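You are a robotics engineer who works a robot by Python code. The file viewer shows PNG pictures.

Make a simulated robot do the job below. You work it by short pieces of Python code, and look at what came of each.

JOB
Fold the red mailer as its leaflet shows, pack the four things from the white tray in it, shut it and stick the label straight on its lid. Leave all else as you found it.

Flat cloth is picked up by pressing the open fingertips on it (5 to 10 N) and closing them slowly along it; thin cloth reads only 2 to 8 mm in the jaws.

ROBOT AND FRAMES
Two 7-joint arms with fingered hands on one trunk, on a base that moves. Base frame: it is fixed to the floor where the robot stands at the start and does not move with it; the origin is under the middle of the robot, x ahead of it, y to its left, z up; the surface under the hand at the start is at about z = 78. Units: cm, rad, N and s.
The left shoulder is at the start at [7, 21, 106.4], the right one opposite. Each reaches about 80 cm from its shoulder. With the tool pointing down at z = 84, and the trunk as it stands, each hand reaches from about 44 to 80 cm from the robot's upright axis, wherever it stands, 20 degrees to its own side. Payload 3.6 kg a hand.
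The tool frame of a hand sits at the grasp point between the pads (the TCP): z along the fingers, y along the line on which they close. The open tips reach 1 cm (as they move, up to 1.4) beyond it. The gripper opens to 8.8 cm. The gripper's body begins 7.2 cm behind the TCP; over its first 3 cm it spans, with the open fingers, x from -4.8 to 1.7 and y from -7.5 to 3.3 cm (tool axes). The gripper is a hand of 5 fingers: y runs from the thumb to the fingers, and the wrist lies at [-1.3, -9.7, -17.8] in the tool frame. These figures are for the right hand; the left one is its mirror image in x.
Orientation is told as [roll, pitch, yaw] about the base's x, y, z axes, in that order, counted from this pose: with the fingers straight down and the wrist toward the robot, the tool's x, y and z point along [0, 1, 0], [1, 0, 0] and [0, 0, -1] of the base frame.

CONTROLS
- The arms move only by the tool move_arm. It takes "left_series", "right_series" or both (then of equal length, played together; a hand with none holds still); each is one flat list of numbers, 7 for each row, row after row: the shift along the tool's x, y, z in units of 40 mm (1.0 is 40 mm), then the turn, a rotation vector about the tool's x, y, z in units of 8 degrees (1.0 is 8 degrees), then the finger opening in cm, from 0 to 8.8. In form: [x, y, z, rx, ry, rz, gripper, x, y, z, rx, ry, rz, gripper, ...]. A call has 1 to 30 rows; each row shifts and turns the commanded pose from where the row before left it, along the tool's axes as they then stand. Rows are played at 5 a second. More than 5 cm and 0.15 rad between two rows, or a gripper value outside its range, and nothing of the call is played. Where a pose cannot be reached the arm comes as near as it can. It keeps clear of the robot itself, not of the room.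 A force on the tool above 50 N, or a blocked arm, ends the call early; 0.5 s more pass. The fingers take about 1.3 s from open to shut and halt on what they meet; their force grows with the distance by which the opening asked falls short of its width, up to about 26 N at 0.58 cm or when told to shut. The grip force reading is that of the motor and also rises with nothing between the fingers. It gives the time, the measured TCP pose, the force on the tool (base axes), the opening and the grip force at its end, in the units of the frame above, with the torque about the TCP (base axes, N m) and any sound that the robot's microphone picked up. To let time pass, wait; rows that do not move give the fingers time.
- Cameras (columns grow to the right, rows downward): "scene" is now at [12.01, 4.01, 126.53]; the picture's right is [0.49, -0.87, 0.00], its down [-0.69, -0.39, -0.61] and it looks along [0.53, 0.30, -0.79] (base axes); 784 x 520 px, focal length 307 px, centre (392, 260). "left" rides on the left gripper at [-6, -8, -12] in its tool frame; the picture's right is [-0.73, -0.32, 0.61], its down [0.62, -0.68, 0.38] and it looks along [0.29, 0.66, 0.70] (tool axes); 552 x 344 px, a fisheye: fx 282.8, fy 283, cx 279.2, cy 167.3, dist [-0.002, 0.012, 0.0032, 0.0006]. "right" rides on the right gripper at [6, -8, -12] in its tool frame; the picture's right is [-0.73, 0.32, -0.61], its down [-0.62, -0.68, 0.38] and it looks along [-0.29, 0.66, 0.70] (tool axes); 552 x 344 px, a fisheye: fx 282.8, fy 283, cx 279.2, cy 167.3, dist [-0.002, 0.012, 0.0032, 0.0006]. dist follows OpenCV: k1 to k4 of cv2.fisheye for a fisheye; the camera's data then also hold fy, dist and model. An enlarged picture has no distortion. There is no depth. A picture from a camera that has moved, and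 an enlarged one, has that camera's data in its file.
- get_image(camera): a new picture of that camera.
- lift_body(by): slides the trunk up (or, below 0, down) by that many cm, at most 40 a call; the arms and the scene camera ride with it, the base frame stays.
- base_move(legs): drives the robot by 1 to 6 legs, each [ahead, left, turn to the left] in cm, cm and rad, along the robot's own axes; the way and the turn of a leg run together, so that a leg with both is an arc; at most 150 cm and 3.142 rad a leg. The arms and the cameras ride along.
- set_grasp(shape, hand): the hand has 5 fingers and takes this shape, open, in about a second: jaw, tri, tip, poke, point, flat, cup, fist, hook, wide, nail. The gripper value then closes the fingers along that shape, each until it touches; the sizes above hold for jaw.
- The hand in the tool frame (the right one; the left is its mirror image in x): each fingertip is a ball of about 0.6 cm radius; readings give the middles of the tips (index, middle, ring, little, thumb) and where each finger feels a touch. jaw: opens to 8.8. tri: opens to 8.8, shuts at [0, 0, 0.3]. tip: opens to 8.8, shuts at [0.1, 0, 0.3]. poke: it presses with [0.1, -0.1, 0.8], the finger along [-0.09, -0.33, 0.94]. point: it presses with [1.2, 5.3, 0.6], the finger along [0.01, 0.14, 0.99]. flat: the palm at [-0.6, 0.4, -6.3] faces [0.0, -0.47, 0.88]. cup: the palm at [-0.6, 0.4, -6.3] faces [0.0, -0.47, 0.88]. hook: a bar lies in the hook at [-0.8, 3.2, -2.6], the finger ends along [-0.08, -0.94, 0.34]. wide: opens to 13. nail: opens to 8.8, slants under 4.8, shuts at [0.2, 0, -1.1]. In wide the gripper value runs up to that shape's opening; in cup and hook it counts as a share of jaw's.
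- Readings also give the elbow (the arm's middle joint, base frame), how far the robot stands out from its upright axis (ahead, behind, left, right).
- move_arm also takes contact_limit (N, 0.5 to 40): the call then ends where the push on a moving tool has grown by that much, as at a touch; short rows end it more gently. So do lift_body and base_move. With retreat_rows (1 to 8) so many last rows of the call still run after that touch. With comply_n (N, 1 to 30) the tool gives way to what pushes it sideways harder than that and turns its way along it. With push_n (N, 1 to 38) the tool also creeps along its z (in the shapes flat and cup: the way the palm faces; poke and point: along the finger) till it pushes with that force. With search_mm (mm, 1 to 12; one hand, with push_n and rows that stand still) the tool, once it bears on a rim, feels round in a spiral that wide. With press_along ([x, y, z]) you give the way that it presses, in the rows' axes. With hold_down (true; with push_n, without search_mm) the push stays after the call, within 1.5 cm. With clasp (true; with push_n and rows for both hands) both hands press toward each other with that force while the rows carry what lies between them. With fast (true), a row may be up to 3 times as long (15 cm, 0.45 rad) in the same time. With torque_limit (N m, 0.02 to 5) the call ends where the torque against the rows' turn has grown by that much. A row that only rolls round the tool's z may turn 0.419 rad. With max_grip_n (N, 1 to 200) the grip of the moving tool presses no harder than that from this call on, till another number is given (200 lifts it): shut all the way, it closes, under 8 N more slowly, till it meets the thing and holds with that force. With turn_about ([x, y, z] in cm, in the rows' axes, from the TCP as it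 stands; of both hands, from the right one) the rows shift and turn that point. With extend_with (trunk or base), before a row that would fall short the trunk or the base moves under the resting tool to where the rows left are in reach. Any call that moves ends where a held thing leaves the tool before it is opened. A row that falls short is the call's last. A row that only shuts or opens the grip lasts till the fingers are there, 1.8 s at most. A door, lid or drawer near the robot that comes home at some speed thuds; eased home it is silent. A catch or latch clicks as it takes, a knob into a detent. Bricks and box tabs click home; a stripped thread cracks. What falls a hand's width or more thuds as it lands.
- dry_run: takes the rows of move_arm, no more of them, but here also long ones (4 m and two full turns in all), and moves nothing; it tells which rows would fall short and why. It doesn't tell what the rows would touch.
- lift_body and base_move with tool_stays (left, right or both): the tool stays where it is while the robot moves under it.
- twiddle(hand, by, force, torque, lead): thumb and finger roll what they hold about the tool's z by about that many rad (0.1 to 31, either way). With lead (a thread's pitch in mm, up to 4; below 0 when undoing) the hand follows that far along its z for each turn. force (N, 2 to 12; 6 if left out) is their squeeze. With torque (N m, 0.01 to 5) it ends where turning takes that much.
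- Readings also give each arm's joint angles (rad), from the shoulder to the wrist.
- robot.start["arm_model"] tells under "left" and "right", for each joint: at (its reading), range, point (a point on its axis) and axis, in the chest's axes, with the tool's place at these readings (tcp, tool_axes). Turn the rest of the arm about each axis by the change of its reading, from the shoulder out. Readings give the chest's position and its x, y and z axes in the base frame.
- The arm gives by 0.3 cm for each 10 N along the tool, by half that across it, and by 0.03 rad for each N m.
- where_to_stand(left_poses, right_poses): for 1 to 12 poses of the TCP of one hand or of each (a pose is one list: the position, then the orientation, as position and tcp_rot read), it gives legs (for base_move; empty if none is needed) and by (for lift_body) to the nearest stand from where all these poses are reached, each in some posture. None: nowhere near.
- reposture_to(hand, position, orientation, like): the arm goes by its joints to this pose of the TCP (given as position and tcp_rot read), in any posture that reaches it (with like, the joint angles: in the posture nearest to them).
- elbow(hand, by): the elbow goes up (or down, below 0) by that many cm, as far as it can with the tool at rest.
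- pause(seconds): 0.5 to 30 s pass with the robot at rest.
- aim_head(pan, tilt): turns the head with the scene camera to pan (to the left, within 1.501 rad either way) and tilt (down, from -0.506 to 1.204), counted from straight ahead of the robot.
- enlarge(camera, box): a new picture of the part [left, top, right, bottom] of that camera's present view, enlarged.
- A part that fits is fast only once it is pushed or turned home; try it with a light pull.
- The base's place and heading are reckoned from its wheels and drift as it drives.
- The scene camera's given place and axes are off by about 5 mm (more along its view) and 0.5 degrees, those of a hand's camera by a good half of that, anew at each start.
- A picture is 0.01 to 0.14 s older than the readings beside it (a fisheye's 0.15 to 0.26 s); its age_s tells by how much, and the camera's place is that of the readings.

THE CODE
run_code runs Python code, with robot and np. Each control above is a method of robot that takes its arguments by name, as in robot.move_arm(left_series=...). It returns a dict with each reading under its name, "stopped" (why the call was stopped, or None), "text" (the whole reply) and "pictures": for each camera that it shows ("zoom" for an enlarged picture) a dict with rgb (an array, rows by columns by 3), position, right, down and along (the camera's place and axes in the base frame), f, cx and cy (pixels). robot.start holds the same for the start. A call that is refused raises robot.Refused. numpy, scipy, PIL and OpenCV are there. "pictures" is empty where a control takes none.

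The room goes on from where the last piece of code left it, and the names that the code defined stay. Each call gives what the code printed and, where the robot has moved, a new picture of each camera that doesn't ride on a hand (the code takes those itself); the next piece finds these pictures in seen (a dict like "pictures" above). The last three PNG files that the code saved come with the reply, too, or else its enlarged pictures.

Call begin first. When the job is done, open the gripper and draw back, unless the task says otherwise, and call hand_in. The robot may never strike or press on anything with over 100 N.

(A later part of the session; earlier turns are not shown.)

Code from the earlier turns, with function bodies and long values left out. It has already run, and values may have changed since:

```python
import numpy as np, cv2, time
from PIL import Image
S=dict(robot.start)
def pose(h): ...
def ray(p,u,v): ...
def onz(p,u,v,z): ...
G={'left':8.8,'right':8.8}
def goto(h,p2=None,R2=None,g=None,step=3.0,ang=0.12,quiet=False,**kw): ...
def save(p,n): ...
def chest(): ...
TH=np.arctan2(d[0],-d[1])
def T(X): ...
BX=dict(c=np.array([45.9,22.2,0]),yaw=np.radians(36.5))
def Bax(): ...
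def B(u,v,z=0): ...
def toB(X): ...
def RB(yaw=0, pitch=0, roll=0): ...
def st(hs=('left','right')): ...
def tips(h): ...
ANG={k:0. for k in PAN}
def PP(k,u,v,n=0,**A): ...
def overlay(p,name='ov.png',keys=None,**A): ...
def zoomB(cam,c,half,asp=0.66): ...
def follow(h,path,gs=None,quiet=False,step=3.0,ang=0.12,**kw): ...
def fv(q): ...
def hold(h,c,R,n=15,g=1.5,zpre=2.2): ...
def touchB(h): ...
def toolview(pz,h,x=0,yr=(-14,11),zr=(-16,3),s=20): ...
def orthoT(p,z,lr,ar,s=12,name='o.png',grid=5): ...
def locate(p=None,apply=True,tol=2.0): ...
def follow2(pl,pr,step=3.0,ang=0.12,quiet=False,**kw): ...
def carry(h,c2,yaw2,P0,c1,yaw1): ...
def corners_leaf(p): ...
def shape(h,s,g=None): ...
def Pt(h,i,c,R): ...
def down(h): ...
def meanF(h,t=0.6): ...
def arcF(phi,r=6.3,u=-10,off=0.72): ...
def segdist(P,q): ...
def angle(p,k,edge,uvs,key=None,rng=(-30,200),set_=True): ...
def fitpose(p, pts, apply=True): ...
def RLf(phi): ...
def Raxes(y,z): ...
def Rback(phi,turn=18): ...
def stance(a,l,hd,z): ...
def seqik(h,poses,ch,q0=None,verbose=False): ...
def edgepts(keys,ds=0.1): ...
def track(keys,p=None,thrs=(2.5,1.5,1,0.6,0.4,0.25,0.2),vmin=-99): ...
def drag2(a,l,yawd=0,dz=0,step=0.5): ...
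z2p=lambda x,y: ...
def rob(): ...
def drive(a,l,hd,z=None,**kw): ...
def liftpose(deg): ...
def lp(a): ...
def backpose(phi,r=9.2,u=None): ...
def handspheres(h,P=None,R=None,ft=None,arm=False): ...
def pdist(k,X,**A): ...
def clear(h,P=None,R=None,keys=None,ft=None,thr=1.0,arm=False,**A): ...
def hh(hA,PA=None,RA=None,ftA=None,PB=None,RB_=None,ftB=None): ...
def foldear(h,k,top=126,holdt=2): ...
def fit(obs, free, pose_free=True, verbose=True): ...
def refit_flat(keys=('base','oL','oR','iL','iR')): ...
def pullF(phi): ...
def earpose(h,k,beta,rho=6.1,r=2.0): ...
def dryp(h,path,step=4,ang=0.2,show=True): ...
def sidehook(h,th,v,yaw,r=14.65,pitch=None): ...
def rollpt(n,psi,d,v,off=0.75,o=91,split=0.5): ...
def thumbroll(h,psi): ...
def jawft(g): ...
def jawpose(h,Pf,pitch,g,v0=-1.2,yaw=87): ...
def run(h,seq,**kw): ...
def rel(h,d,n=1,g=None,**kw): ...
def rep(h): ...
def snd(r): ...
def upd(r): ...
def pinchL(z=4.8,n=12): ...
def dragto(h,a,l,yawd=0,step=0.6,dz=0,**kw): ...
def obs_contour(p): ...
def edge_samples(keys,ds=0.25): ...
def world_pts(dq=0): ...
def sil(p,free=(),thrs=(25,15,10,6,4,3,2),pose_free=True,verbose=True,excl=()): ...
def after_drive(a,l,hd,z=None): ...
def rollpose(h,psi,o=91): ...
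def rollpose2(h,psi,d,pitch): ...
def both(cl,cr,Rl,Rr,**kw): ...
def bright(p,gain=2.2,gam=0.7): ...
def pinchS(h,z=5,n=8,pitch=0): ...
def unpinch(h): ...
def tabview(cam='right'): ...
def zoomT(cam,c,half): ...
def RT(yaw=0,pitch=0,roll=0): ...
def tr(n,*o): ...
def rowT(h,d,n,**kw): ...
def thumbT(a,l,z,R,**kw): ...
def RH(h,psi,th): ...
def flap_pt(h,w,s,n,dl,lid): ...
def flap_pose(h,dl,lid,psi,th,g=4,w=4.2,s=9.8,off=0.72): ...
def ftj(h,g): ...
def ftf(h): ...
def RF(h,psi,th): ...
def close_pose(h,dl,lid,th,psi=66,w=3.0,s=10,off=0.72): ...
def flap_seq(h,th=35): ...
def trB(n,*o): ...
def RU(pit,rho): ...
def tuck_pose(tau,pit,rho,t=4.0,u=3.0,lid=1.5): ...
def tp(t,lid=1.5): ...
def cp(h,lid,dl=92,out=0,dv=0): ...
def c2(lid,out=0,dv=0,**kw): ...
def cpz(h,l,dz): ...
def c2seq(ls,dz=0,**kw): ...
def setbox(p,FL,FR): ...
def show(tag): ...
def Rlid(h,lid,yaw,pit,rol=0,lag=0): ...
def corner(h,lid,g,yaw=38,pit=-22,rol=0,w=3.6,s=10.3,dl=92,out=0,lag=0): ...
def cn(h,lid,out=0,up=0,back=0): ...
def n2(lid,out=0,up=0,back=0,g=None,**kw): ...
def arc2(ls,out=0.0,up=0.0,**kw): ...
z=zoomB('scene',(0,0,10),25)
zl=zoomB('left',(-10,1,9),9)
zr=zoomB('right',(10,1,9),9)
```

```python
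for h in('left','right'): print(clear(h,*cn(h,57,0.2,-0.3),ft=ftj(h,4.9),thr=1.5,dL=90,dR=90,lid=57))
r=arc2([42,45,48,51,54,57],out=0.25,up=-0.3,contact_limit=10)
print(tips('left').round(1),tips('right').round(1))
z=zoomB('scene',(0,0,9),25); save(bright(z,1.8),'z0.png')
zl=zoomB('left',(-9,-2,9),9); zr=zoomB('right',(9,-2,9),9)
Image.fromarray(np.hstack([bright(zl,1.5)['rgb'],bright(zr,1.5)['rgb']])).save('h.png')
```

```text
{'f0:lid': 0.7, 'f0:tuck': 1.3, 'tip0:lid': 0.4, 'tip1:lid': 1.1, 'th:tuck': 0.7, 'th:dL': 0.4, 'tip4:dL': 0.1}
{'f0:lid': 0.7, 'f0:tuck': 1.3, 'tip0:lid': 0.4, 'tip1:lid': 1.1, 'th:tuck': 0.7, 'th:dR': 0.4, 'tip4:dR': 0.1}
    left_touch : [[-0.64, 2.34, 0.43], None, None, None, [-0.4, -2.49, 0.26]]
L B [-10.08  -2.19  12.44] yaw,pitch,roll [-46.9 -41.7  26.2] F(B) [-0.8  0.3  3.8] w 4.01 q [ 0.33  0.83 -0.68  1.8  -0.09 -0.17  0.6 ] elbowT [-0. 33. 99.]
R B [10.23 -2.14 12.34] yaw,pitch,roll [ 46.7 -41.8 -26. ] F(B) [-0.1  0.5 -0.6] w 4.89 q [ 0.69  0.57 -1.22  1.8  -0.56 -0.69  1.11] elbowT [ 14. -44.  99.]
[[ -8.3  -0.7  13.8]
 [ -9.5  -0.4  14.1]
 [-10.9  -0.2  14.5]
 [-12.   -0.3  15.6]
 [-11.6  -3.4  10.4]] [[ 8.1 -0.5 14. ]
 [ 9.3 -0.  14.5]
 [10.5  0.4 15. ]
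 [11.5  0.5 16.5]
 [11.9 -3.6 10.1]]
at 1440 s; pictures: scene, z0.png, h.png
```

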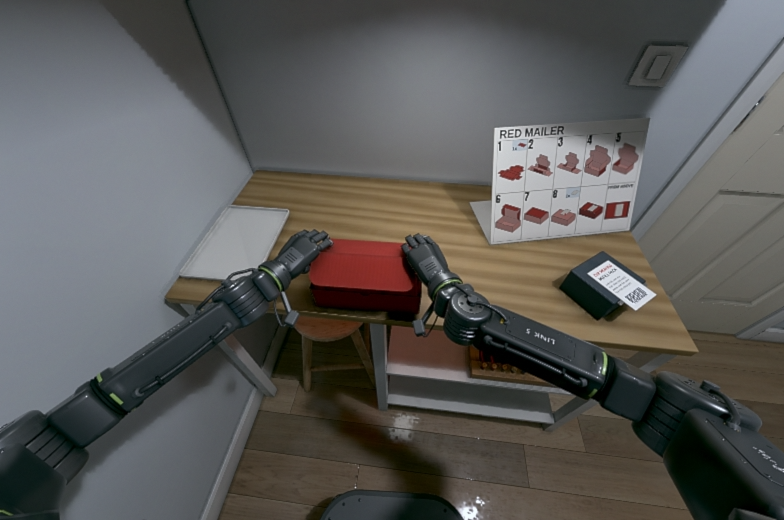

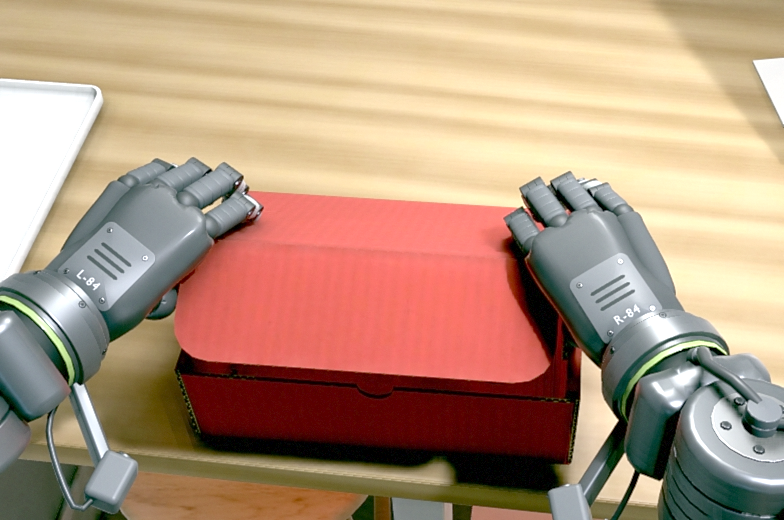

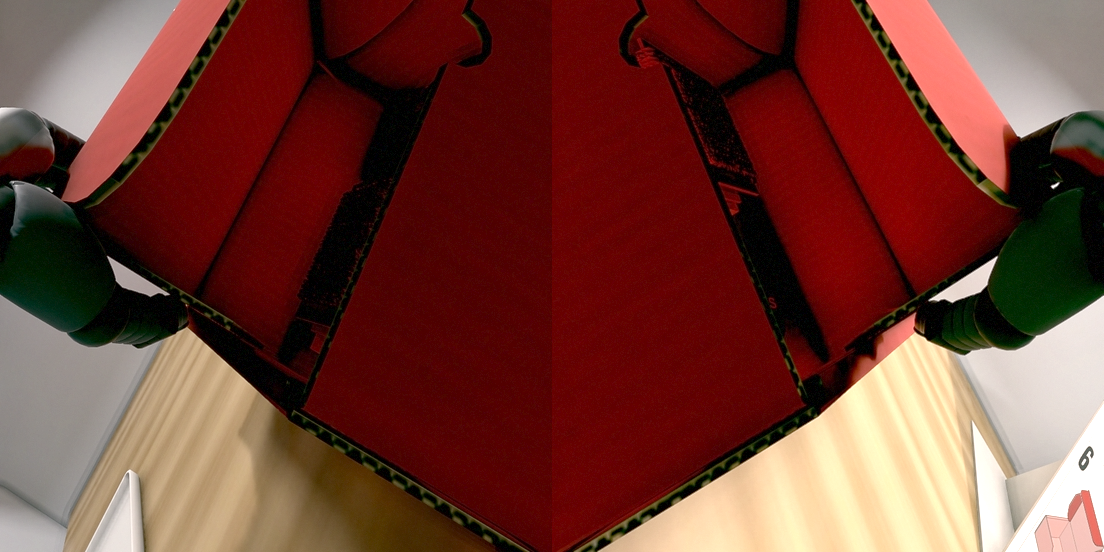

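```python
G['right']=6
rel('right',(3,0,2),3)
rel('right',(6,-5,4),4)
def mF(h,t=1.0):
    r=upd(robot.pause(seconds=t)); return (Bax().T@S[h+'_mean force']).round(2)
print('left force',mF('left'),S['left_finger_force'],S['left_width'],touchB('left'))
zr=zoomB('right',(0,-2,9),17); save(bright(zr,1.6),'zr.png')
z=zoomB('scene',(0,0,9),25); save(bright(z,1.8),'z0.png')
```

```text
left force [-0.93  0.06  2.62] 0.9 4.01 [array([-8.15, -1.07, 13.45]), None, None, None, array([-11.04,  -3.47,  10.36])]
at 1443 s; pictures: scene, zr.png, z0.png
```

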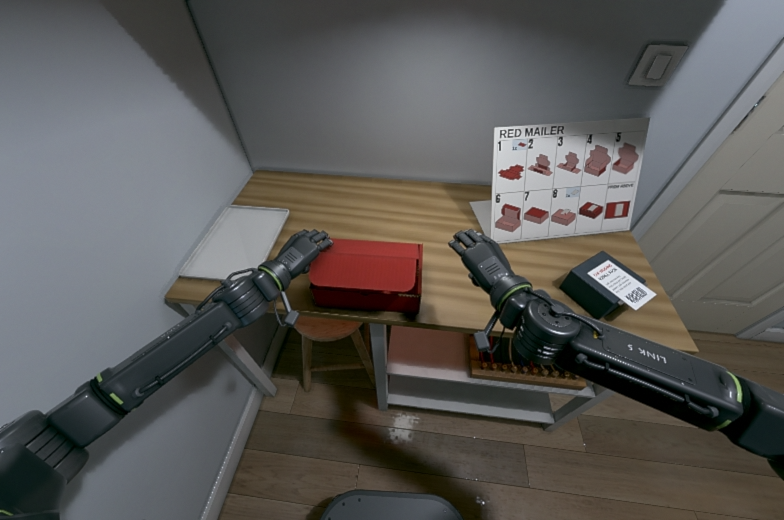

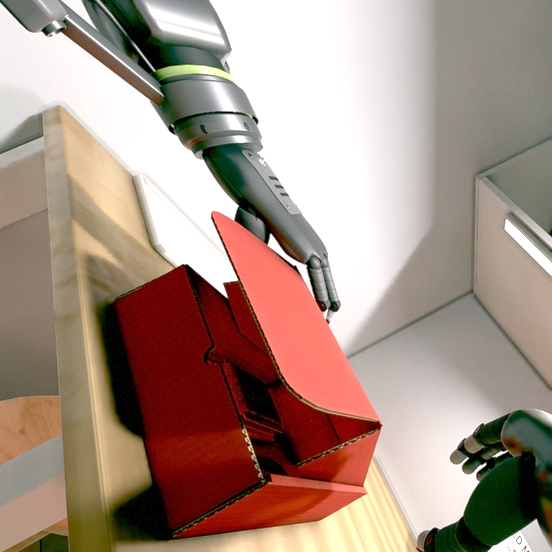

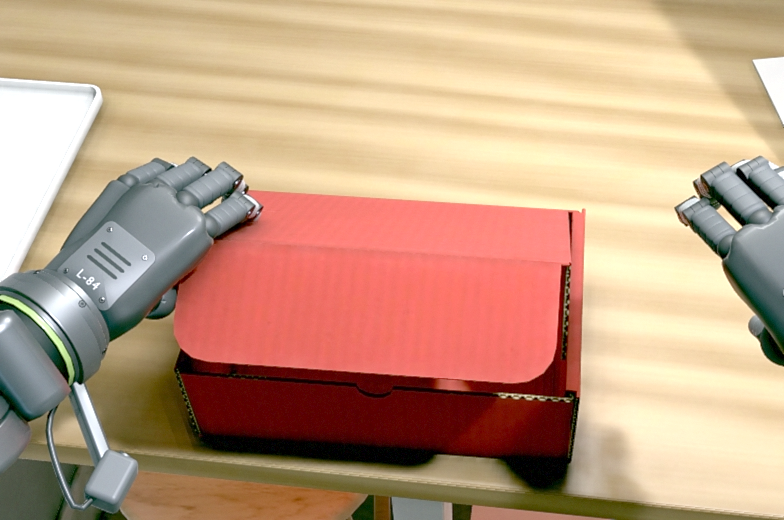

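```python
print(T(BX['c']),np.degrees(BX['yaw']-TH))
setbox(z,(201,436),(569,461))
a=trB('lid front R',(z,570,264),(zr,381,426)); b=trB('tuck tip R',(z,515,382),(zr,280,378)); c=trB('wall back R',(z,584,210),(zr,366,492)); d=trB('F TR',(z,575,399),(zr,264,477))
phi=np.degrees(np.arctan2(7.45-a[1],a[2]-7.6)); tt=np.degrees(np.arctan2(-(b[1]-a[1]),b[2]-a[2])); print('phi',phi,'tuck dir',tt,'tau',tt-phi)
ANG.update(lid=phi-2,tuck=tt-phi,dL=88,dR=88)
overlay(bright(z,1.6),'ov.png'); overlay(bright(zr,1.6),'ov2.png')
```

```text
[45.96  1.78  0.  ] 2.0105586809521214
front edge len 23.97
box T [45.42  1.76] 2.1
lid front R [10.96 -5.13 16.07] [0.04, 0.04]
tuck tip R [  8.31 -11.31  13.25] [0.0, 0.0]
wall back R [12.15  7.28  7.78] [0.03, 0.03]
F TR [11.84 -8.51  8.13] [0.04, 0.04]
phi 56.030084119697634 tuck dir 114.5755627843948 tau 58.54547866469717
at 1443 s; pictures: ov.png, ov2.png
```

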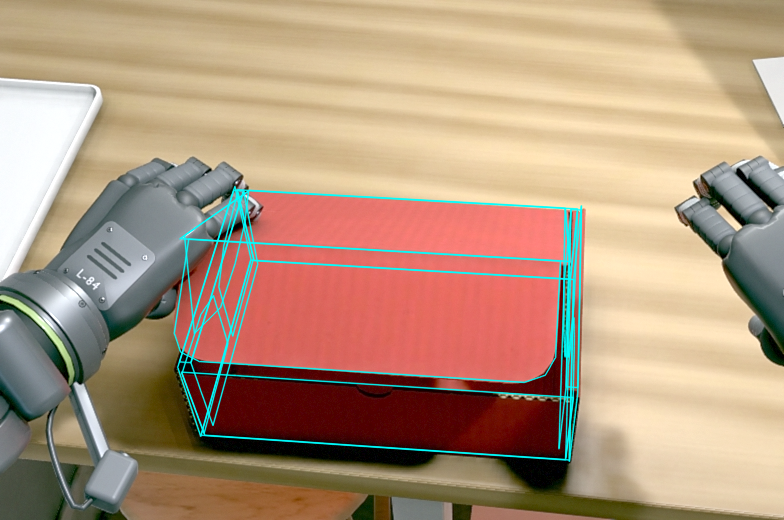

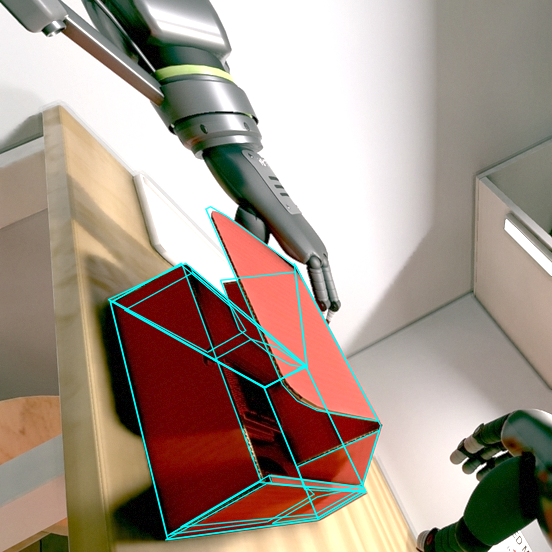

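```python
def tk(phi,tau,up=0.0,t=4.0,s=11.6,u=1.5,yaw=12,rho=4,offT=0.76):
    A=dict(lid=phi-(ANG['K']-90),tuck=tau)
    ct=PP('tuck',u,30.3+t,-offT,**A); cf=PP('lid',u,15.3+s,-0.72,**A); d=cf-ct
    d[0]=-np.tan(np.radians(yaw))*np.linalg.norm(d[1:]); L=np.linalg.norm(d)
    z0=np.cross([1,0,0],d); z0=-z0/np.linalg.norm(z0); z0=z0+np.array([-np.tan(np.radians(rho)),0,0])
    R=Raxes(d,z0); g=L-1.2
    return B(*ct)-R@jawft(g)[4]+[0,0,up],R,g
for phi,tau in [(56,58),(57,72),(58,86),(60,103),(64,103),(68,102)]:
    P,R,g=tk(phi,tau); print(phi,tau,toB(P).round(1),round(g,2),(Bax().T@R[:,2]).round(2),clear('right',P,R,ft=jawft(g),thr=0.7,lid=phi-2,tuck=tau),hh('right',P,R,jawft(g)))
path=[tk(56,58,up=4)[:2]]+[tk(*x)[:2] for x in [(56,58),(58,86),(60,103),(68,102)]]
print(dryp('right',[(B(12,-8,22),RB(25,-20,0))]+path)); seqik('right',path,chest(),q0=S['right_joint angles'],verbose=True)
Rp=RB(-88,-3,0); post=B(-1.5,9.5,3.6)
print(clear('left',post,Rp,ft=ftj('left',1.0),thr=1.5),hh('left',post,Rp,ftj('left',1.0),*tk(56,58)[:2],jawft(6)),hh('left',post,Rp,ftj('left',1.0),*tk(68,102)[:2],jawft(5)))
pl=[(B(-17,-2,20),RB(-55,-25,12)),(B(-12,10,15),RB(-80,-8,0)),(B(-1.5,11,11),Rp),(post,Rp)]
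print(dryp('left',pl)); seqik('left',pl,chest(),q0=S['left_joint angles'],verbose=True)
```

```text
56 58 [ 0.8 -5.3 15.3] 6.15 [-0.07 -0.05 -1.  ] {'tip0:lid': 0.0, 'tip1:lid': 0.1, 'tip2:lid': 0.4, 'tip4:tuck': 0.0} (5.8, 'f0', 'f0')
57 72 [ 0.8 -5.3 14.6] 5.82 [-0.07  0.1  -0.99] {'tip0:lid': -0.0, 'tip1:lid': 0.1, 'tip2:lid': 0.5, 'tip4:tuck': 0.0} (5.8, 'f0', 'f0')
58 86 [ 0.9 -5.2 14. ] 5.38 [-0.07  0.25 -0.97] {'tip0:lid': -0.0, 'tip1:lid': 0.1, 'tip2:lid': 0.5, 'tip4:tuck': 0.0} (5.9, 'f0', 'f0')
60 103 [ 0.9 -5.  13.2] 4.71 [-0.07  0.44 -0.9 ] {'f0:lid': 0.7, 'tip0:lid': -0.1, 'tip1:lid': 0.2, 'tip2:lid': 0.5, 'tip4:tuck': 0.0} (5.9, 'f0', 'f0')
64 103 [ 0.9 -5.3 12.3] 4.71 [-0.07  0.5  -0.86] {'f0:lid': 0.7, 'tip0:lid': -0.1, 'tip1:lid': 0.2, 'tip2:lid': 0.5, 'tip4:tuck': 0.0} (6.0, 'f0', 'f0')
68 102 [ 0.9 -5.6 11.4] 4.75 [-0.07  0.55 -0.83] {'f0:lid': 0.7, 'tip0:lid': -0.1, 'tip1:lid': 0.2, 'tip2:lid': 0.5, 'tip4:tuck': 0.0} (6.2, 'f0', 'f0')
12 every row is in reach
True
   [ 1.68  0.19 -1.83  1.58  1.07 -1.09  1.44] 0.0 0.32 [ 25. -32. 122.]
   [ 1.57  0.18 -1.82  1.55  0.96 -1.09  1.45] 0.0 0.33 [ 25. -32. 118.]
   [ 1.46  0.2  -1.85  1.7   0.47 -1.21  1.67] 0.0 0.2 [ 25. -32. 115.]
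   [ 1.28  0.22 -1.78  1.73  0.1  -1.32  1.65] 0.0 0.09 [ 24. -33. 110.]
   [ 0.97  0.24 -1.58  1.71 -0.26 -1.33  1.48] 0.0 0.09 [ 20. -33. 102.]
{'f0:K': 0.5, 'f0:lid': 0.5, 'tip0:K': 0.7, 'th:K': 0.8, 'th:lid': 0.8, 'tip4:K': 1.1} (8.4, 'cam', 'f0') (9.7, 'cam', 'f0')
12 left hand would fall short: row 7, 8, 9, 10, 11, 12 (row 7: the arm is stretched; short by 3.0 cm and 0.122 rad; no clear posture reaches the last pose from here; it does with the base 10.0 cm ahead and 0.0 to the left and the trunk moved by -15.0; with extend_with the robot looks for a place from w
False
   [ 1.06  1.16 -1.2   1.66  2.01 -0.49 -0.96] 0.0 0.85 [  3.  39. 113.]
   [ 1.46  0.27 -2.03  0.22  2.83 -1.3  -1.68] 5.09 0.03 [ 21.  19. 115.]
   [ 1.37  0.   -1.76  0.05  2.47 -1.28 -1.68] 7.52 0.01 [ 22.  10. 113.]
   [ 1.27  0.07 -1.79  0.2   2.49 -1.13 -1.71] 7.89 0.16 [ 21.  12. 110.]
at 1443 s; pictures: scene
```

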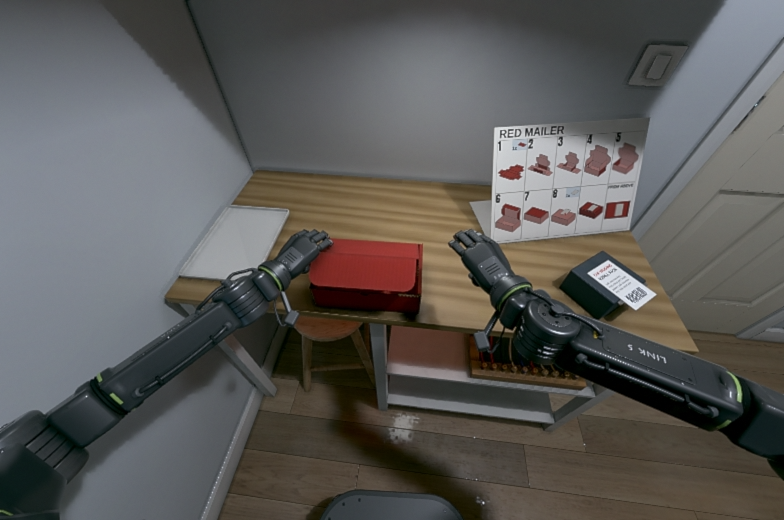

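```python
for yaw,pit in [(-80,-3),(-70,-5),(-60,-3)]:
    Rp=RB(yaw,pit,0); print(yaw,pit,clear('left',B(-1.5,9.8,4.2),Rp,ft=ftj('left',1.0),thr=1.5))
for a,z in [(-9,119),(-9,114),(-6,119),(-6,114),(-3,119)]:
    ch=stance(a,-10.3,3.5,z); out=[]
    for yaw,pit in [(-80,-3),(-70,-5)]:
        Rp=RB(yaw,pit,0); E,w,em=seqik('left',[(B(-12,10,15),Rp),(B(-1.5,11,11),Rp),(B(-1.5,9.8,4.2),Rp)],ch); out.append('post%d e%.1f m%.2f'%(yaw,E,w))
    for yw,rho in [(12,4),(25,12)]:
        E,w,em=seqik('right',[tk(*x,yaw=yw,rho=rho)[:2] for x in [(56,58),(58,86),(60,103),(68,102)]],ch); out.append('tk%d e%.1f m%.2f'%(yw,E,w))
    E,w,em=seqik('left',[pose('left')],ch,q0=S['left_joint angles']); out.append('stay e%.1f m%.2f el%.0f'%(E,w,em))
    print(a,z,out)
for phi,tau in [(56,58),(58,86),(60,103),(68,102)]:
    P,R,g=tk(phi,tau,yaw=25,rho=12); print(phi,tau,round(g,2),clear('right',P,R,ft=jawft(g),thr=0.7,lid=phi-2,tuck=tau))
```

```text
-80 -3 {'f0:K': 1.2, 'f0:lid': 1.2, 'tip0:K': 1.2, 'th:K': 0.7, 'th:lid': 0.7, 'tip4:K': 1.3}
-70 -5 {'f0:K': 1.5, 'tip0:K': 1.4, 'th:K': 0.1, 'th:lid': 0.1, 'tip4:K': 1.1, 'cam:lid': 1.2}
-60 -3 {'th:K': -0.3, 'th:lid': -0.3, 'tip4:K': 0.9, 'cam:lid': 1.0}
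-9 119 ['post-80 e1.1 m0.03', 'post-70 e0.0 m0.22', 'tk12 e0.0 m0.01', 'tk25 e0.0 m0.25', 'stay e0.0 m0.55 el34']
-9 114 ['post-80 e0.0 m0.01', 'post-70 e0.0 m0.19', 'tk12 e0.0 m0.00', 'tk25 e0.0 m0.17', 'stay e0.0 m0.43 el36']
-6 119 ['post-80 e0.0 m0.16', 'post-70 e0.0 m0.28', 'tk12 e0.7 m0.00', 'tk25 e0.0 m0.16', 'stay e0.0 m0.46 el34']
-6 114 ['post-80 e0.0 m0.11', 'post-70 e0.0 m0.24', 'tk12 e0.0 m0.00', 'tk25 e0.0 m0.08', 'stay e0.0 m0.34 el37']
-3 119 ['post-80 e0.0 m0.23', 'post-70 e0.0 m0.34', 'tk12 e3.3 m0.00', 'tk25 e0.0 m0.07', 'stay e0.0 m0.37 el34']
56 58 6.74 {'tip0:lid': 0.5, 'tip1:lid': 0.6, 'tip4:tuck': 0.0}
58 86 5.9 {'tip0:lid': 0.3, 'tip1:lid': 0.6, 'tip4:tuck': 0.0}
60 103 5.18 {'tip0:lid': 0.2, 'tip1:lid': 0.5, 'tip4:tuck': 0.0}
68 102 5.23 {'tip0:lid': 0.2, 'tip1:lid': 0.5, 'tip4:tuck': 0.0}
at 1443 s; pictures: none, as the robot has not moved
```

```python
def tk(phi,tau,up=0.0,t=4.0,s=11.6,u=2.0,yaw=22,rho=9,offT=0.76):
    A=dict(lid=phi-(ANG['K']-90),tuck=tau); off=0.72
    nl=PP('lid',0,25,-1,**A)-PP('lid',0,25,0,**A)
    for it in range(3):
        ct=PP('tuck',u,30.3+t,-offT,**A); cf=PP('lid',u,15.3+s,-off,**A); d=cf-ct
        d[0]=-np.tan(np.radians(yaw))*np.linalg.norm(d[1:]); L=np.linalg.norm(d)
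        z0=np.cross([1,0,0],d); z0=-z0/np.linalg.norm(z0); z0=z0+np.array([-np.tan(np.radians(rho)),0,0])
        R=Raxes(d,z0); g=L-1.2; P=B(*ct)-R@jawft(g)[4]
        hgt=min((toB(P+R@f)-PP('lid',0,25,0,**A))@nl for f in jawft(g)[:3]); off-=hgt-0.72
    return P+[0,0,up],R,g
P0=pose('left')[0].copy()
drive(-7.8,-10.3,3.5,None,tool_stays='left')
print('left moved',(pose('left')[0]-P0).round(2)); print(st())
r=upd(robot.aim_head(pan=0.08,tilt=0.95))
z=zoomB('scene',(0,0,9),25); overlay(bright(z,1.6),'ov.png')
path=[tk(56,58,up=4)[:2]]+[tk(*x)[:2] for x in [(56,58),(58,86),(60,103),(68,102)]]
print(dryp('right',[(B(13,-6,22),RB(30,-20,0))]+path))
```

```text
left_touch : [[-0.76, 2.11, 0.37], None, None, None, None]
robot [ -7.91  -9.96   3.54 119.22]
left moved [-0.18  0.01 -0.24]
L B [-10.16  -1.77  12.16] yaw,pitch,roll [-47.  -41.5  26.3] F(B) [-0.7  1.   0.9] w 3.91 q [ 0.06  0.87 -0.5   2.01 -0.16 -0.21  0.6 ] elbowT [-0. 34. 99.]
R B [19.43 -0.89 18.41] yaw,pitch,roll [ 46.5 -41.8 -26. ] F(B) [ 0.8 -1.   0.5] w 5.73 q [ 0.68  0.96 -1.17  2.19 -0.42 -0.72  1.11] elbowT [ 15. -53. 104.]
None
13 every row is in reach
True
at 1446 s; pictures: scene, ov.png
```

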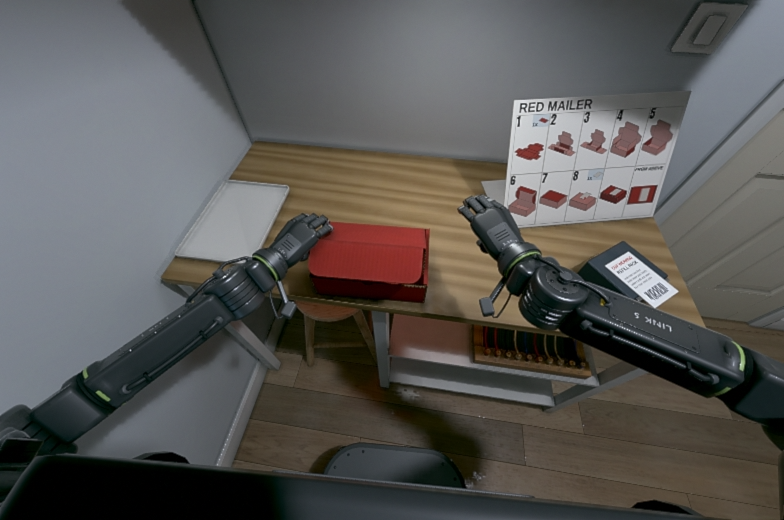

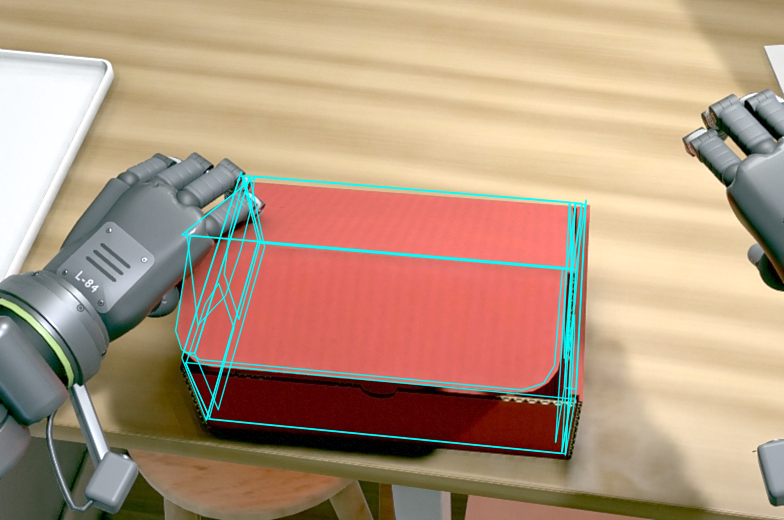

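```python
setbox(z,(207,425),(570,458)); ANG.update(lid=55)
P,R,g=tk(57,58,up=3)
follow('right',[(B(13,-6,22),RB(30,-20,0)),(P,R)],gs=[g,g],contact_limit=4)
z=zoomB('scene',(0,0,9),23); overlay(bright(z,1.6),'ov.png',keys=['F','lid','tuck','oR','sR'])
zr=zoomB('right',(0,-6,11),14); overlay(bright(zr,1.5),'ov2.png',keys=['F','lid','tuck','oR','sR'])
zl=zoomB('left',(0,-7,10),10); overlay(bright(zl,1.8),'ov3.png',keys=['F','lid','tuck','oR','sR'])
```

```text
front edge len 24.16
box T [45.11  1.57] 2.6
    left_touch : [[-0.66, 2.06, 0.34], None, None, None, None]
R B [ 0.44 -5.53 17.95] yaw,pitch,roll [21.7  0.7 10. ] F(B) [0.5 0.7 0.2] w 6.24 q [ 1.36  0.35 -1.53  1.87  0.82 -1.22  1.32] elbowT [ 30. -36. 113.]
at 1455 s; pictures: scene, ov.png, ov2.png, ov3.png
```

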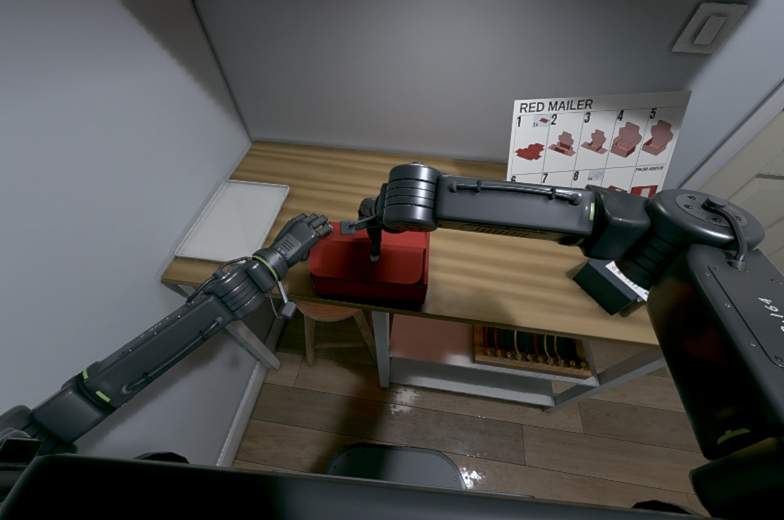

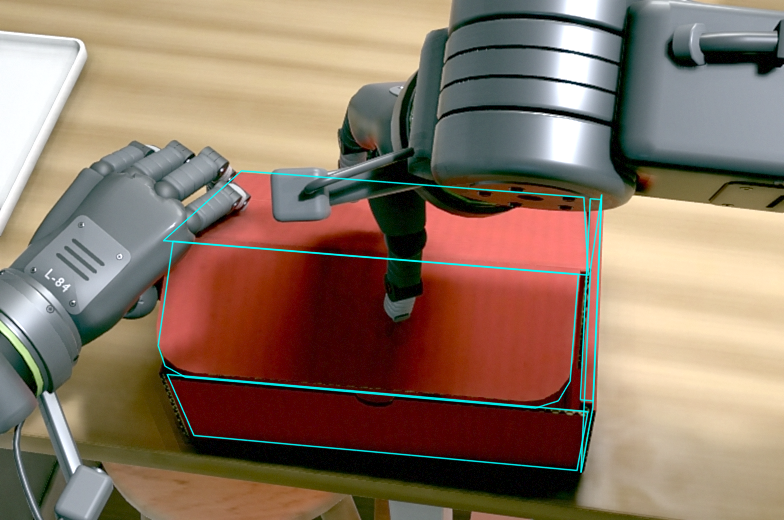

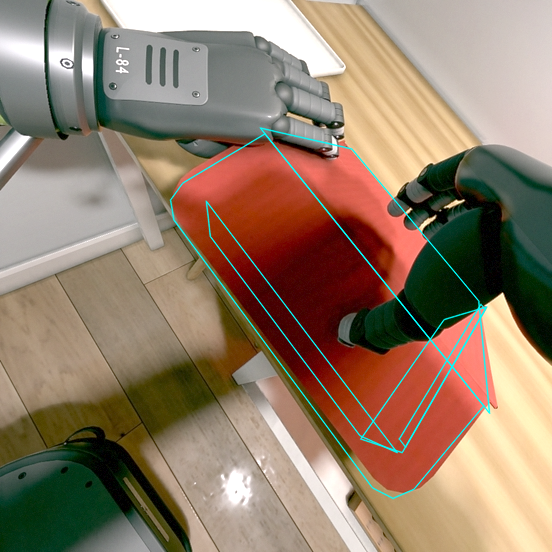

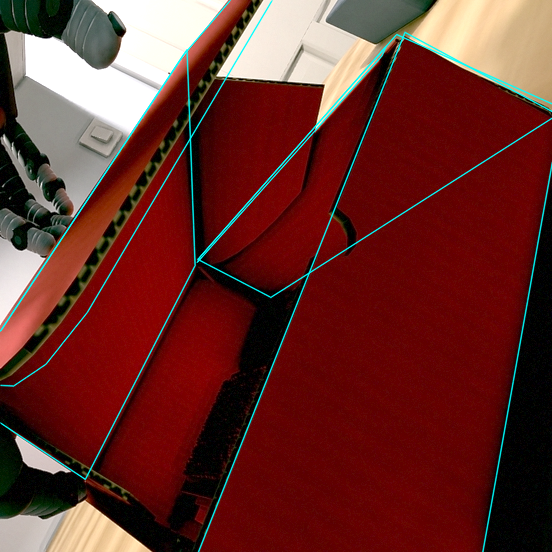

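```python
P,R,g=tk(57.5,60)
goto('right',P,R,g=g,step=0.4,contact_limit=5); print(touchB('right'))
G['left']=5.5
rel('left',(-1.5,0.3,1.5),3)
rel('left',(-4,0,4),3)
Rp=RB(-75,-4,0); post=B(-1.5,9.8,4.2)
pl=[(B(-17,2,19),RB(-58,-25,10)),(B(-12,11,14),RB(-72,-8,0)),(B(-1.5,11.5,11),Rp),(B(-1.5,11,4.2),Rp)]
for P_,R_ in pl: print(clear('left',P_,R_,ft=ftj('left',1.0),thr=1.5),hh('left',P_,R_,ftj('left',1.0)))
print(dryp('left',pl+[(post,Rp)])); print(mF('right'),touchB('right'))
z=zoomB('scene',(0,0,9),23); overlay(bright(z,1.6),'ov.png',keys=['F','lid','tuck','oR','sR'],lid=55.5,tuck=60)
```

```text
left_touch : [[-0.7, 1.92, 0.38], None, None, None, None]
    right_touch : [[0.54, 3.43, 0.76], None, None, None, [-0.22, -3.65, 0.62]]
R B [ 0.85 -5.61 15.1 ] yaw,pitch,roll [21.5 -1.1  9.2] F(B) [0.6 0.5 1.6] w 6.2 q [ 1.3   0.36 -1.57  1.88  0.71 -1.19  1.35] elbowT [ 30. -37. 111.]
[array([-1.02, -2.65, 14.5 ]), None, None, None, array([ 2.29, -8.95, 14.38])]
{} (13.7, 'f0', 'f0')
{} (13.6, 'f0', 'f1')
{} (8.0, 'cam', 'f0')
{} (6.8, 'cam', 'f0')
12 every row is in reach
True
[-0.4   0.62  1.23] [array([-0.79, -2.99, 14.48]), array([ 0.01, -2.25, 13.96]), None, None, None]
at 1461 s; pictures: scene, ov.png
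```

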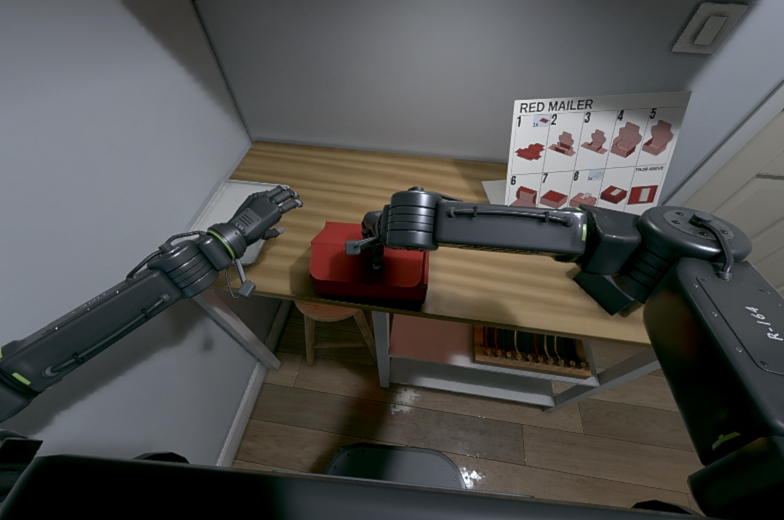

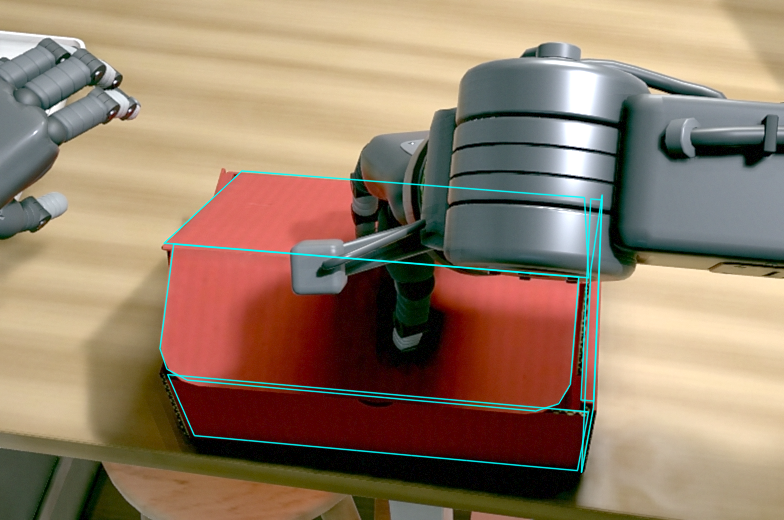

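```python
Rp=RB(-76,-3,0)
pl=[(B(-17,2,19),RB(-58,-25,10)),(B(-12,11,14),RB(-72,-8,0)),(B(-0.3,11.5,10),Rp),(B(-0.3,11,4.2),Rp)]
post=B(-0.3,9.35,4.2)
print(clear('left',post,Rp,ft=ftj('left',1.0),thr=1.5),hh('left',post,Rp,ftj('left',1.0)),hh('left',post,Rp,ftj('left',1.0),*tk(68,102)[:2],jawft(5)))
if dryp('left',pl+[(post,Rp)]):
    follow('left',pl,gs=[3,1,1,1],contact_limit=4)
    goto('left',post,Rp,step=0.2,contact_limit=1.5)
z=zoomB('scene',(0,2,9),23); overlay(bright(z,1.6),'ov.png',keys=['F','lid','tuck','oR','sR'],lid=55.5,tuck=60)
zl=zoomB('left',(-1,8,6),6); overlay(bright(zl,1.5),'ov3.png',keys=['K','lid'])
```

```text
{'f0:K': 0.9, 'f0:lid': 0.9, 'tip0:K': 0.8, 'th:K': 0.0, 'th:lid': 0.0, 'tip4:K': 0.8} (5.0, 'cam', 'f0') (6.3, 'cam', 'f0')
13 every row is in reach
   STOP: stopped in row 9 (right hand): the held thing left the tool; the commanded pose is now the measured one
L B [-13.59   8.31  15.57] yaw,pitch,roll [-67.5 -12.9   3.3] F(B) [-0.1  1.3  0.1] w 0.86 q [ 1.78  0.71 -2.34  1.19 -0.08  0.7   1.51] elbowT [ 21.  31. 122.]
    right_touch : [None, None, None, None, [-0.24, -3.67, 0.76]]
L B [-0.36  9.48  4.29] yaw,pitch,roll [-76.   -3.2   0.2] F(B) [-0.7 -0.7  0.5] w 0.86 q [ 1.42  0.25 -2.18  0.72 -0.31  0.78  1.65] elbowT [ 27.  19. 113.]
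at 1487 s; pictures: scene, ov.png, ov3.png
```

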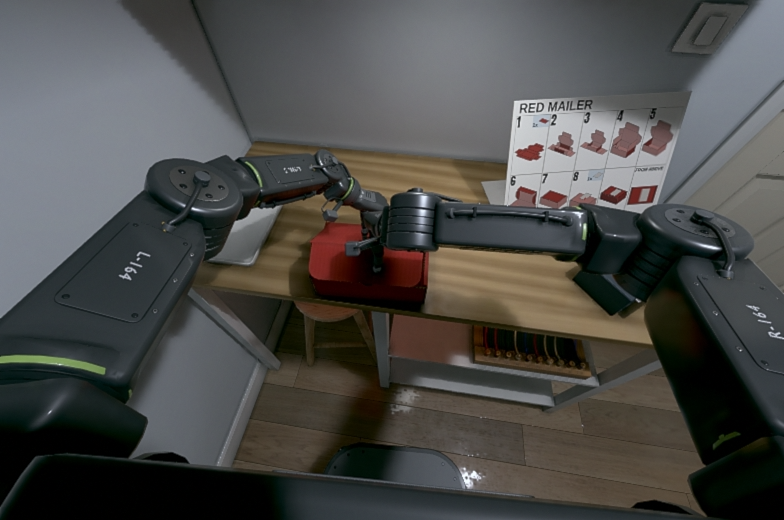

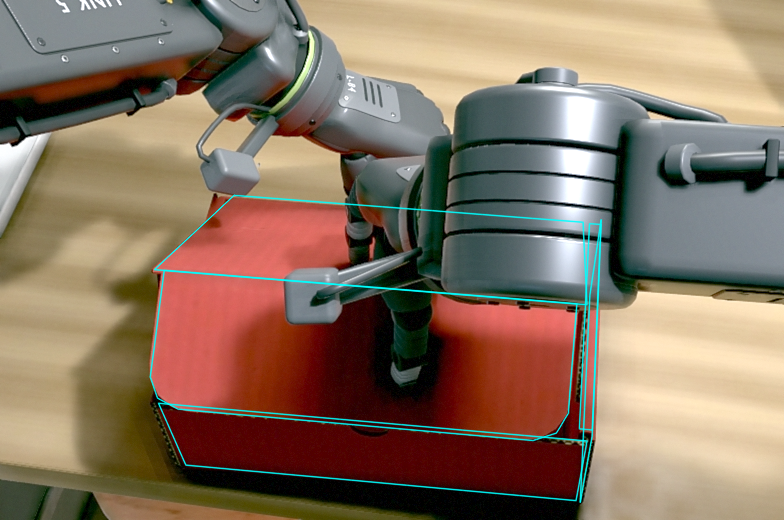

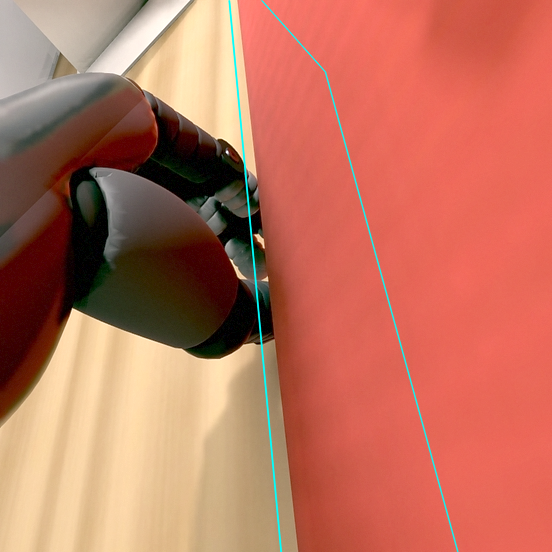

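```python
r=goto('left',B(-0.3,9.05,4.2),Rp,step=0.15,contact_limit=1.5)
from scipy.optimize import brentq
def tkg(phi,tau,g=6.2,**kw):
    s=brentq(lambda s: tk(phi,tau,s=s,**kw)[2]-g,7,14); return tk(phi,tau,s=s,**kw)[:2]
def gofully(h,path,**kw):
    for p_ in path:
        for k in range(3):
            r=follow(h,[p_],quiet=True,**kw)
            if not r['stopped'] or 'held thing' not in r['stopped']: break
        if r['stopped']: return r
    return r
G['right']=6.2
path=[tkg(*x) for x in [(57.5,66),(57.5,72),(58,78),(58,85)]]
print(dryp('right',path+[tkg(60,103),tkg(68,102)]))
r=gofully('right',path,step=0.3,ang=0.04,contact_limit=9); print(st()); print(touchB('right'),touchB('left'))
z=zoomB('scene',(0,-2,9),20); overlay(bright(z,1.7),'ov.png',keys=['F','lid','tuck','oR','sR'],lid=56,tuck=85)
zr=zoomB('right',(0,-7,10),12); overlay(bright(zr,1.5),'ov2.png',keys=['F','lid','tuck'],lid=56,tuck=85)
```

```text
left_touch : [None, None, None, None, [-0.82, -2.93, -3.69]]
    right_touch : [[0.58, 3.56, 0.84], None, None, None, None]
L B [-0.34  9.05  4.08] yaw,pitch,roll [-76.   -2.6   0.2] F(B) [ 0.9  0.9 -0.1] w 0.86 q [ 1.43  0.26 -2.19  0.76 -0.32  0.75  1.66] elbowT [ 27.  19. 114.]
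6 every row is in reach
True
L B [-0.31  8.94  4.16] yaw,pitch,roll [-76.1  -2.6   0.1] F(B) [0.  2.9 1.8] w 1.27 q [ 1.43  0.26 -2.19  0.76 -0.32  0.76  1.66] elbowT [ 27.  19. 114.]
R B [ 0.7  -5.02 13.89] yaw,pitch,roll [ 21.4 -11.2   5.6] F(B) [ 0.3 -2.3  1.9] w 6.14 q [ 1.26  0.35 -1.64  1.93  0.42 -1.22  1.45] elbowT [ 29. -36. 110.]
None
[None, None, None, None, array([ 2.03, -8.01, 12.61])] [None, None, None, None, array([-3.2 ,  7.47,  7.75])]
at 1492 s; pictures: scene, ov.png, ov2.png
```

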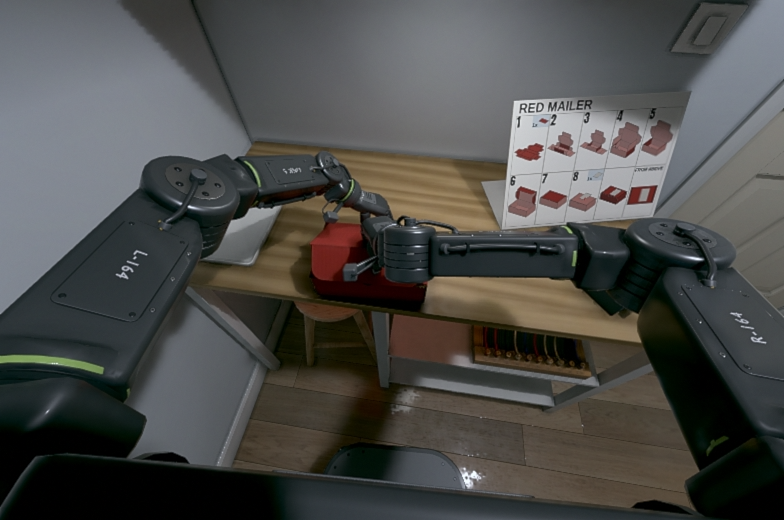

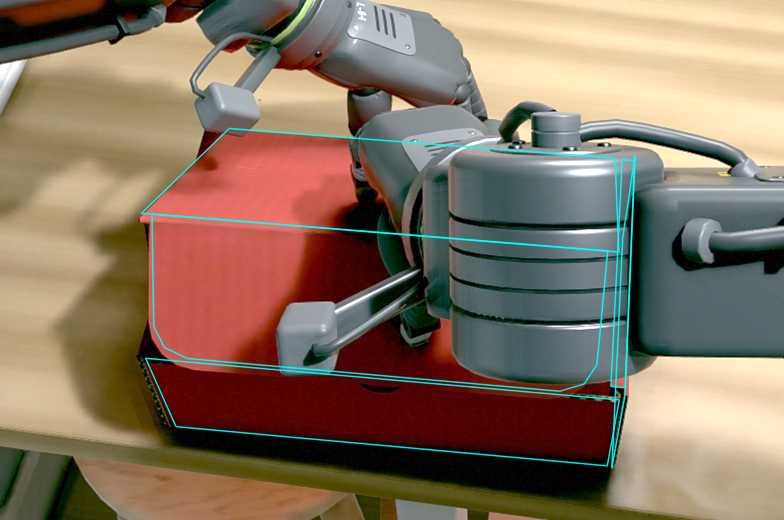

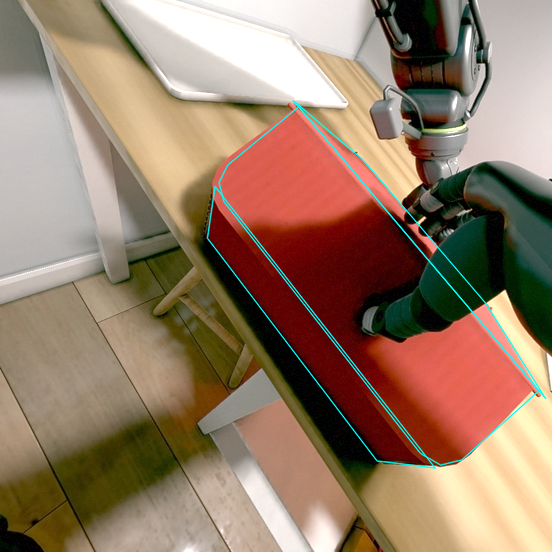

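```python
path=[tkg(*x,t=4.3) for x in [(58,91),(58.5,97),(59,103)]]
r=gofully('right',path,step=0.3,ang=0.04,contact_limit=9); print(st()); print(touchB('right'),touchB('left'))
z=zoomB('scene',(-5,-4,9),14); save(bright(z,2.2),'z.png')
zr=zoomB('right',(0,-7,9),13); overlay(bright(zr,1.8),'ov2.png',keys=['F','lid','tuck'],lid=57,tuck=103); save(bright(zr,2.2),'zr.png')
```

```text
L B [-0.36  8.93  4.17] yaw,pitch,roll [-76.1  -2.6   0.1] F(B) [-0.3  2.2  1.8] w 1.07 q [ 1.43  0.26 -2.19  0.75 -0.32  0.76  1.66] elbowT [ 27.  19. 114.]
R B [ 0.63 -4.1  12.95] yaw,pitch,roll [ 22.2 -17.    2.8] F(B) [-0.3 -3.6  2.2] w 6.23 q [ 1.22  0.35 -1.68  1.92  0.24 -1.21  1.48] elbowT [ 29. -36. 109.]
None
[None, None, None, None, array([ 2.  , -7.01, 11.48])] [None, None, None, None, array([-3.11,  7.59,  7.59])]
at 1495 s; pictures: scene, z.png, ov2.png, zr.png
```

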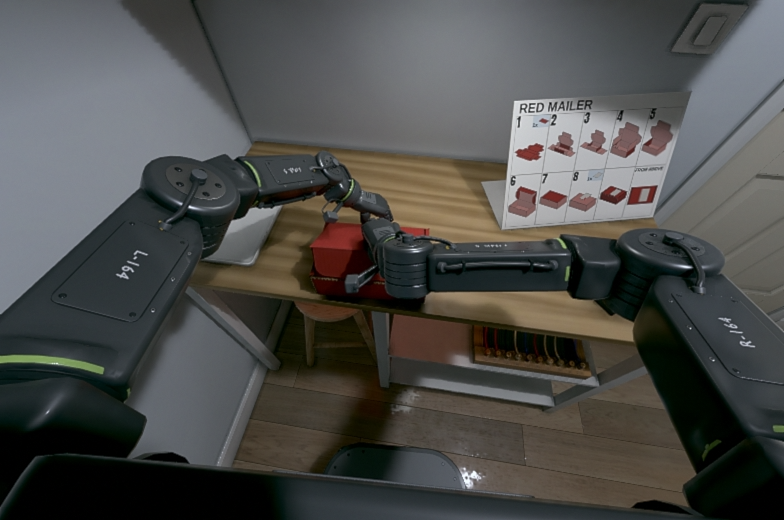

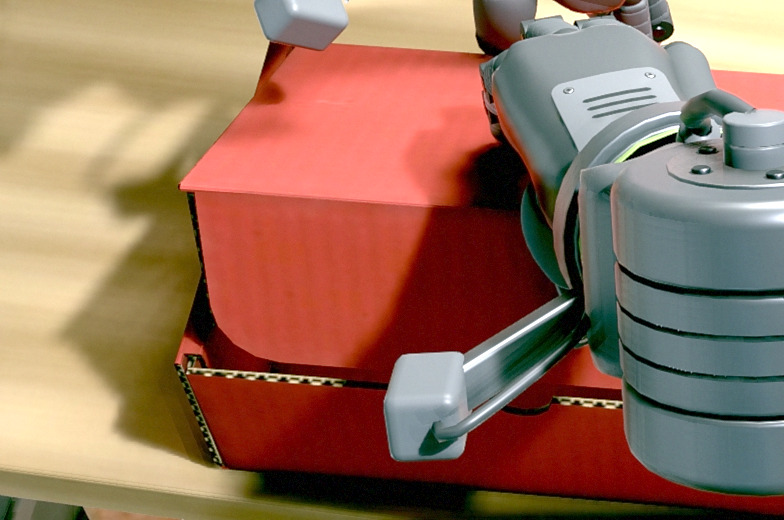

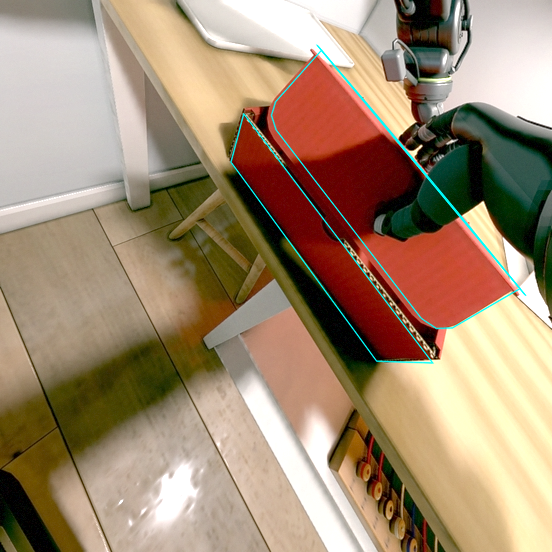

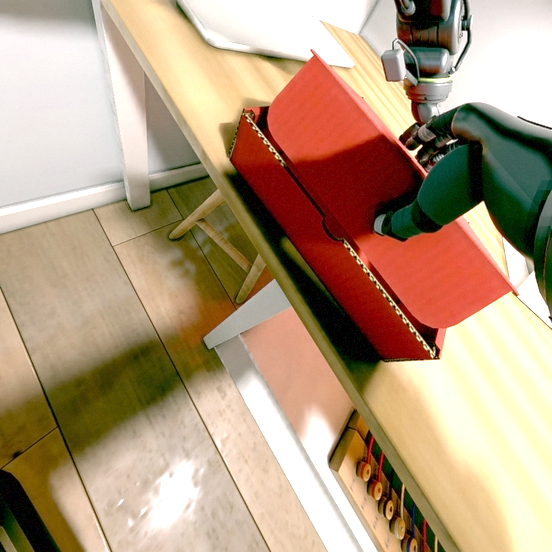

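```python
def ray_vz(p,u,v):
    o,d=ray(p,u,v); return toB(o),Bax().T@d
def hit_circle(p,u,v,c,r,near=True):
    o,d=ray_vz(p,u,v); o2,d2=o[1:]-c,d[1:]; a=d2@d2; b=2*o2@d2; cc=o2@o2-r*r; D=b*b-4*a*cc
    t=(-b-np.sqrt(D))/(2*a) if near else (-b+np.sqrt(D))/(2*a); return o+d*t
hinge=toB(onz(z,400,48,78+7.7)); print('hinge',hinge.round(2))
cr=hit_circle(z,330,199,hinge[1:],15.1); print('crease',cr.round(2),'phi',np.degrees(np.arctan2(hinge[1]-cr[1],cr[2]-hinge[2])).round(1))
tp_=hit_circle(z,330,365,cr[1:],6.95); print('tip',tp_.round(2),'dir',np.degrees(np.arctan2(cr[1]-tp_[1],tp_[2]-cr[2])).round(1),'R',np.linalg.norm(tp_[1:]-hinge[1:]).round(2))
w=toB(onz(z,300,376,78+7.5)); print('wall inner top',w.round(2),'R',np.linalg.norm(w[1:]-hinge[1:]).round(2))
```

```text
hinge [-7.11  7.38  7.7 ]
crease [-6.03 -5.85 14.98] phi 61.2
tip [ -4.41 -12.72  16.04] dir 81.2 R 21.76
wall inner top [-7.75 -7.99  7.5 ] R 15.37
at 1495 s; pictures: none, as the robot has not moved
```

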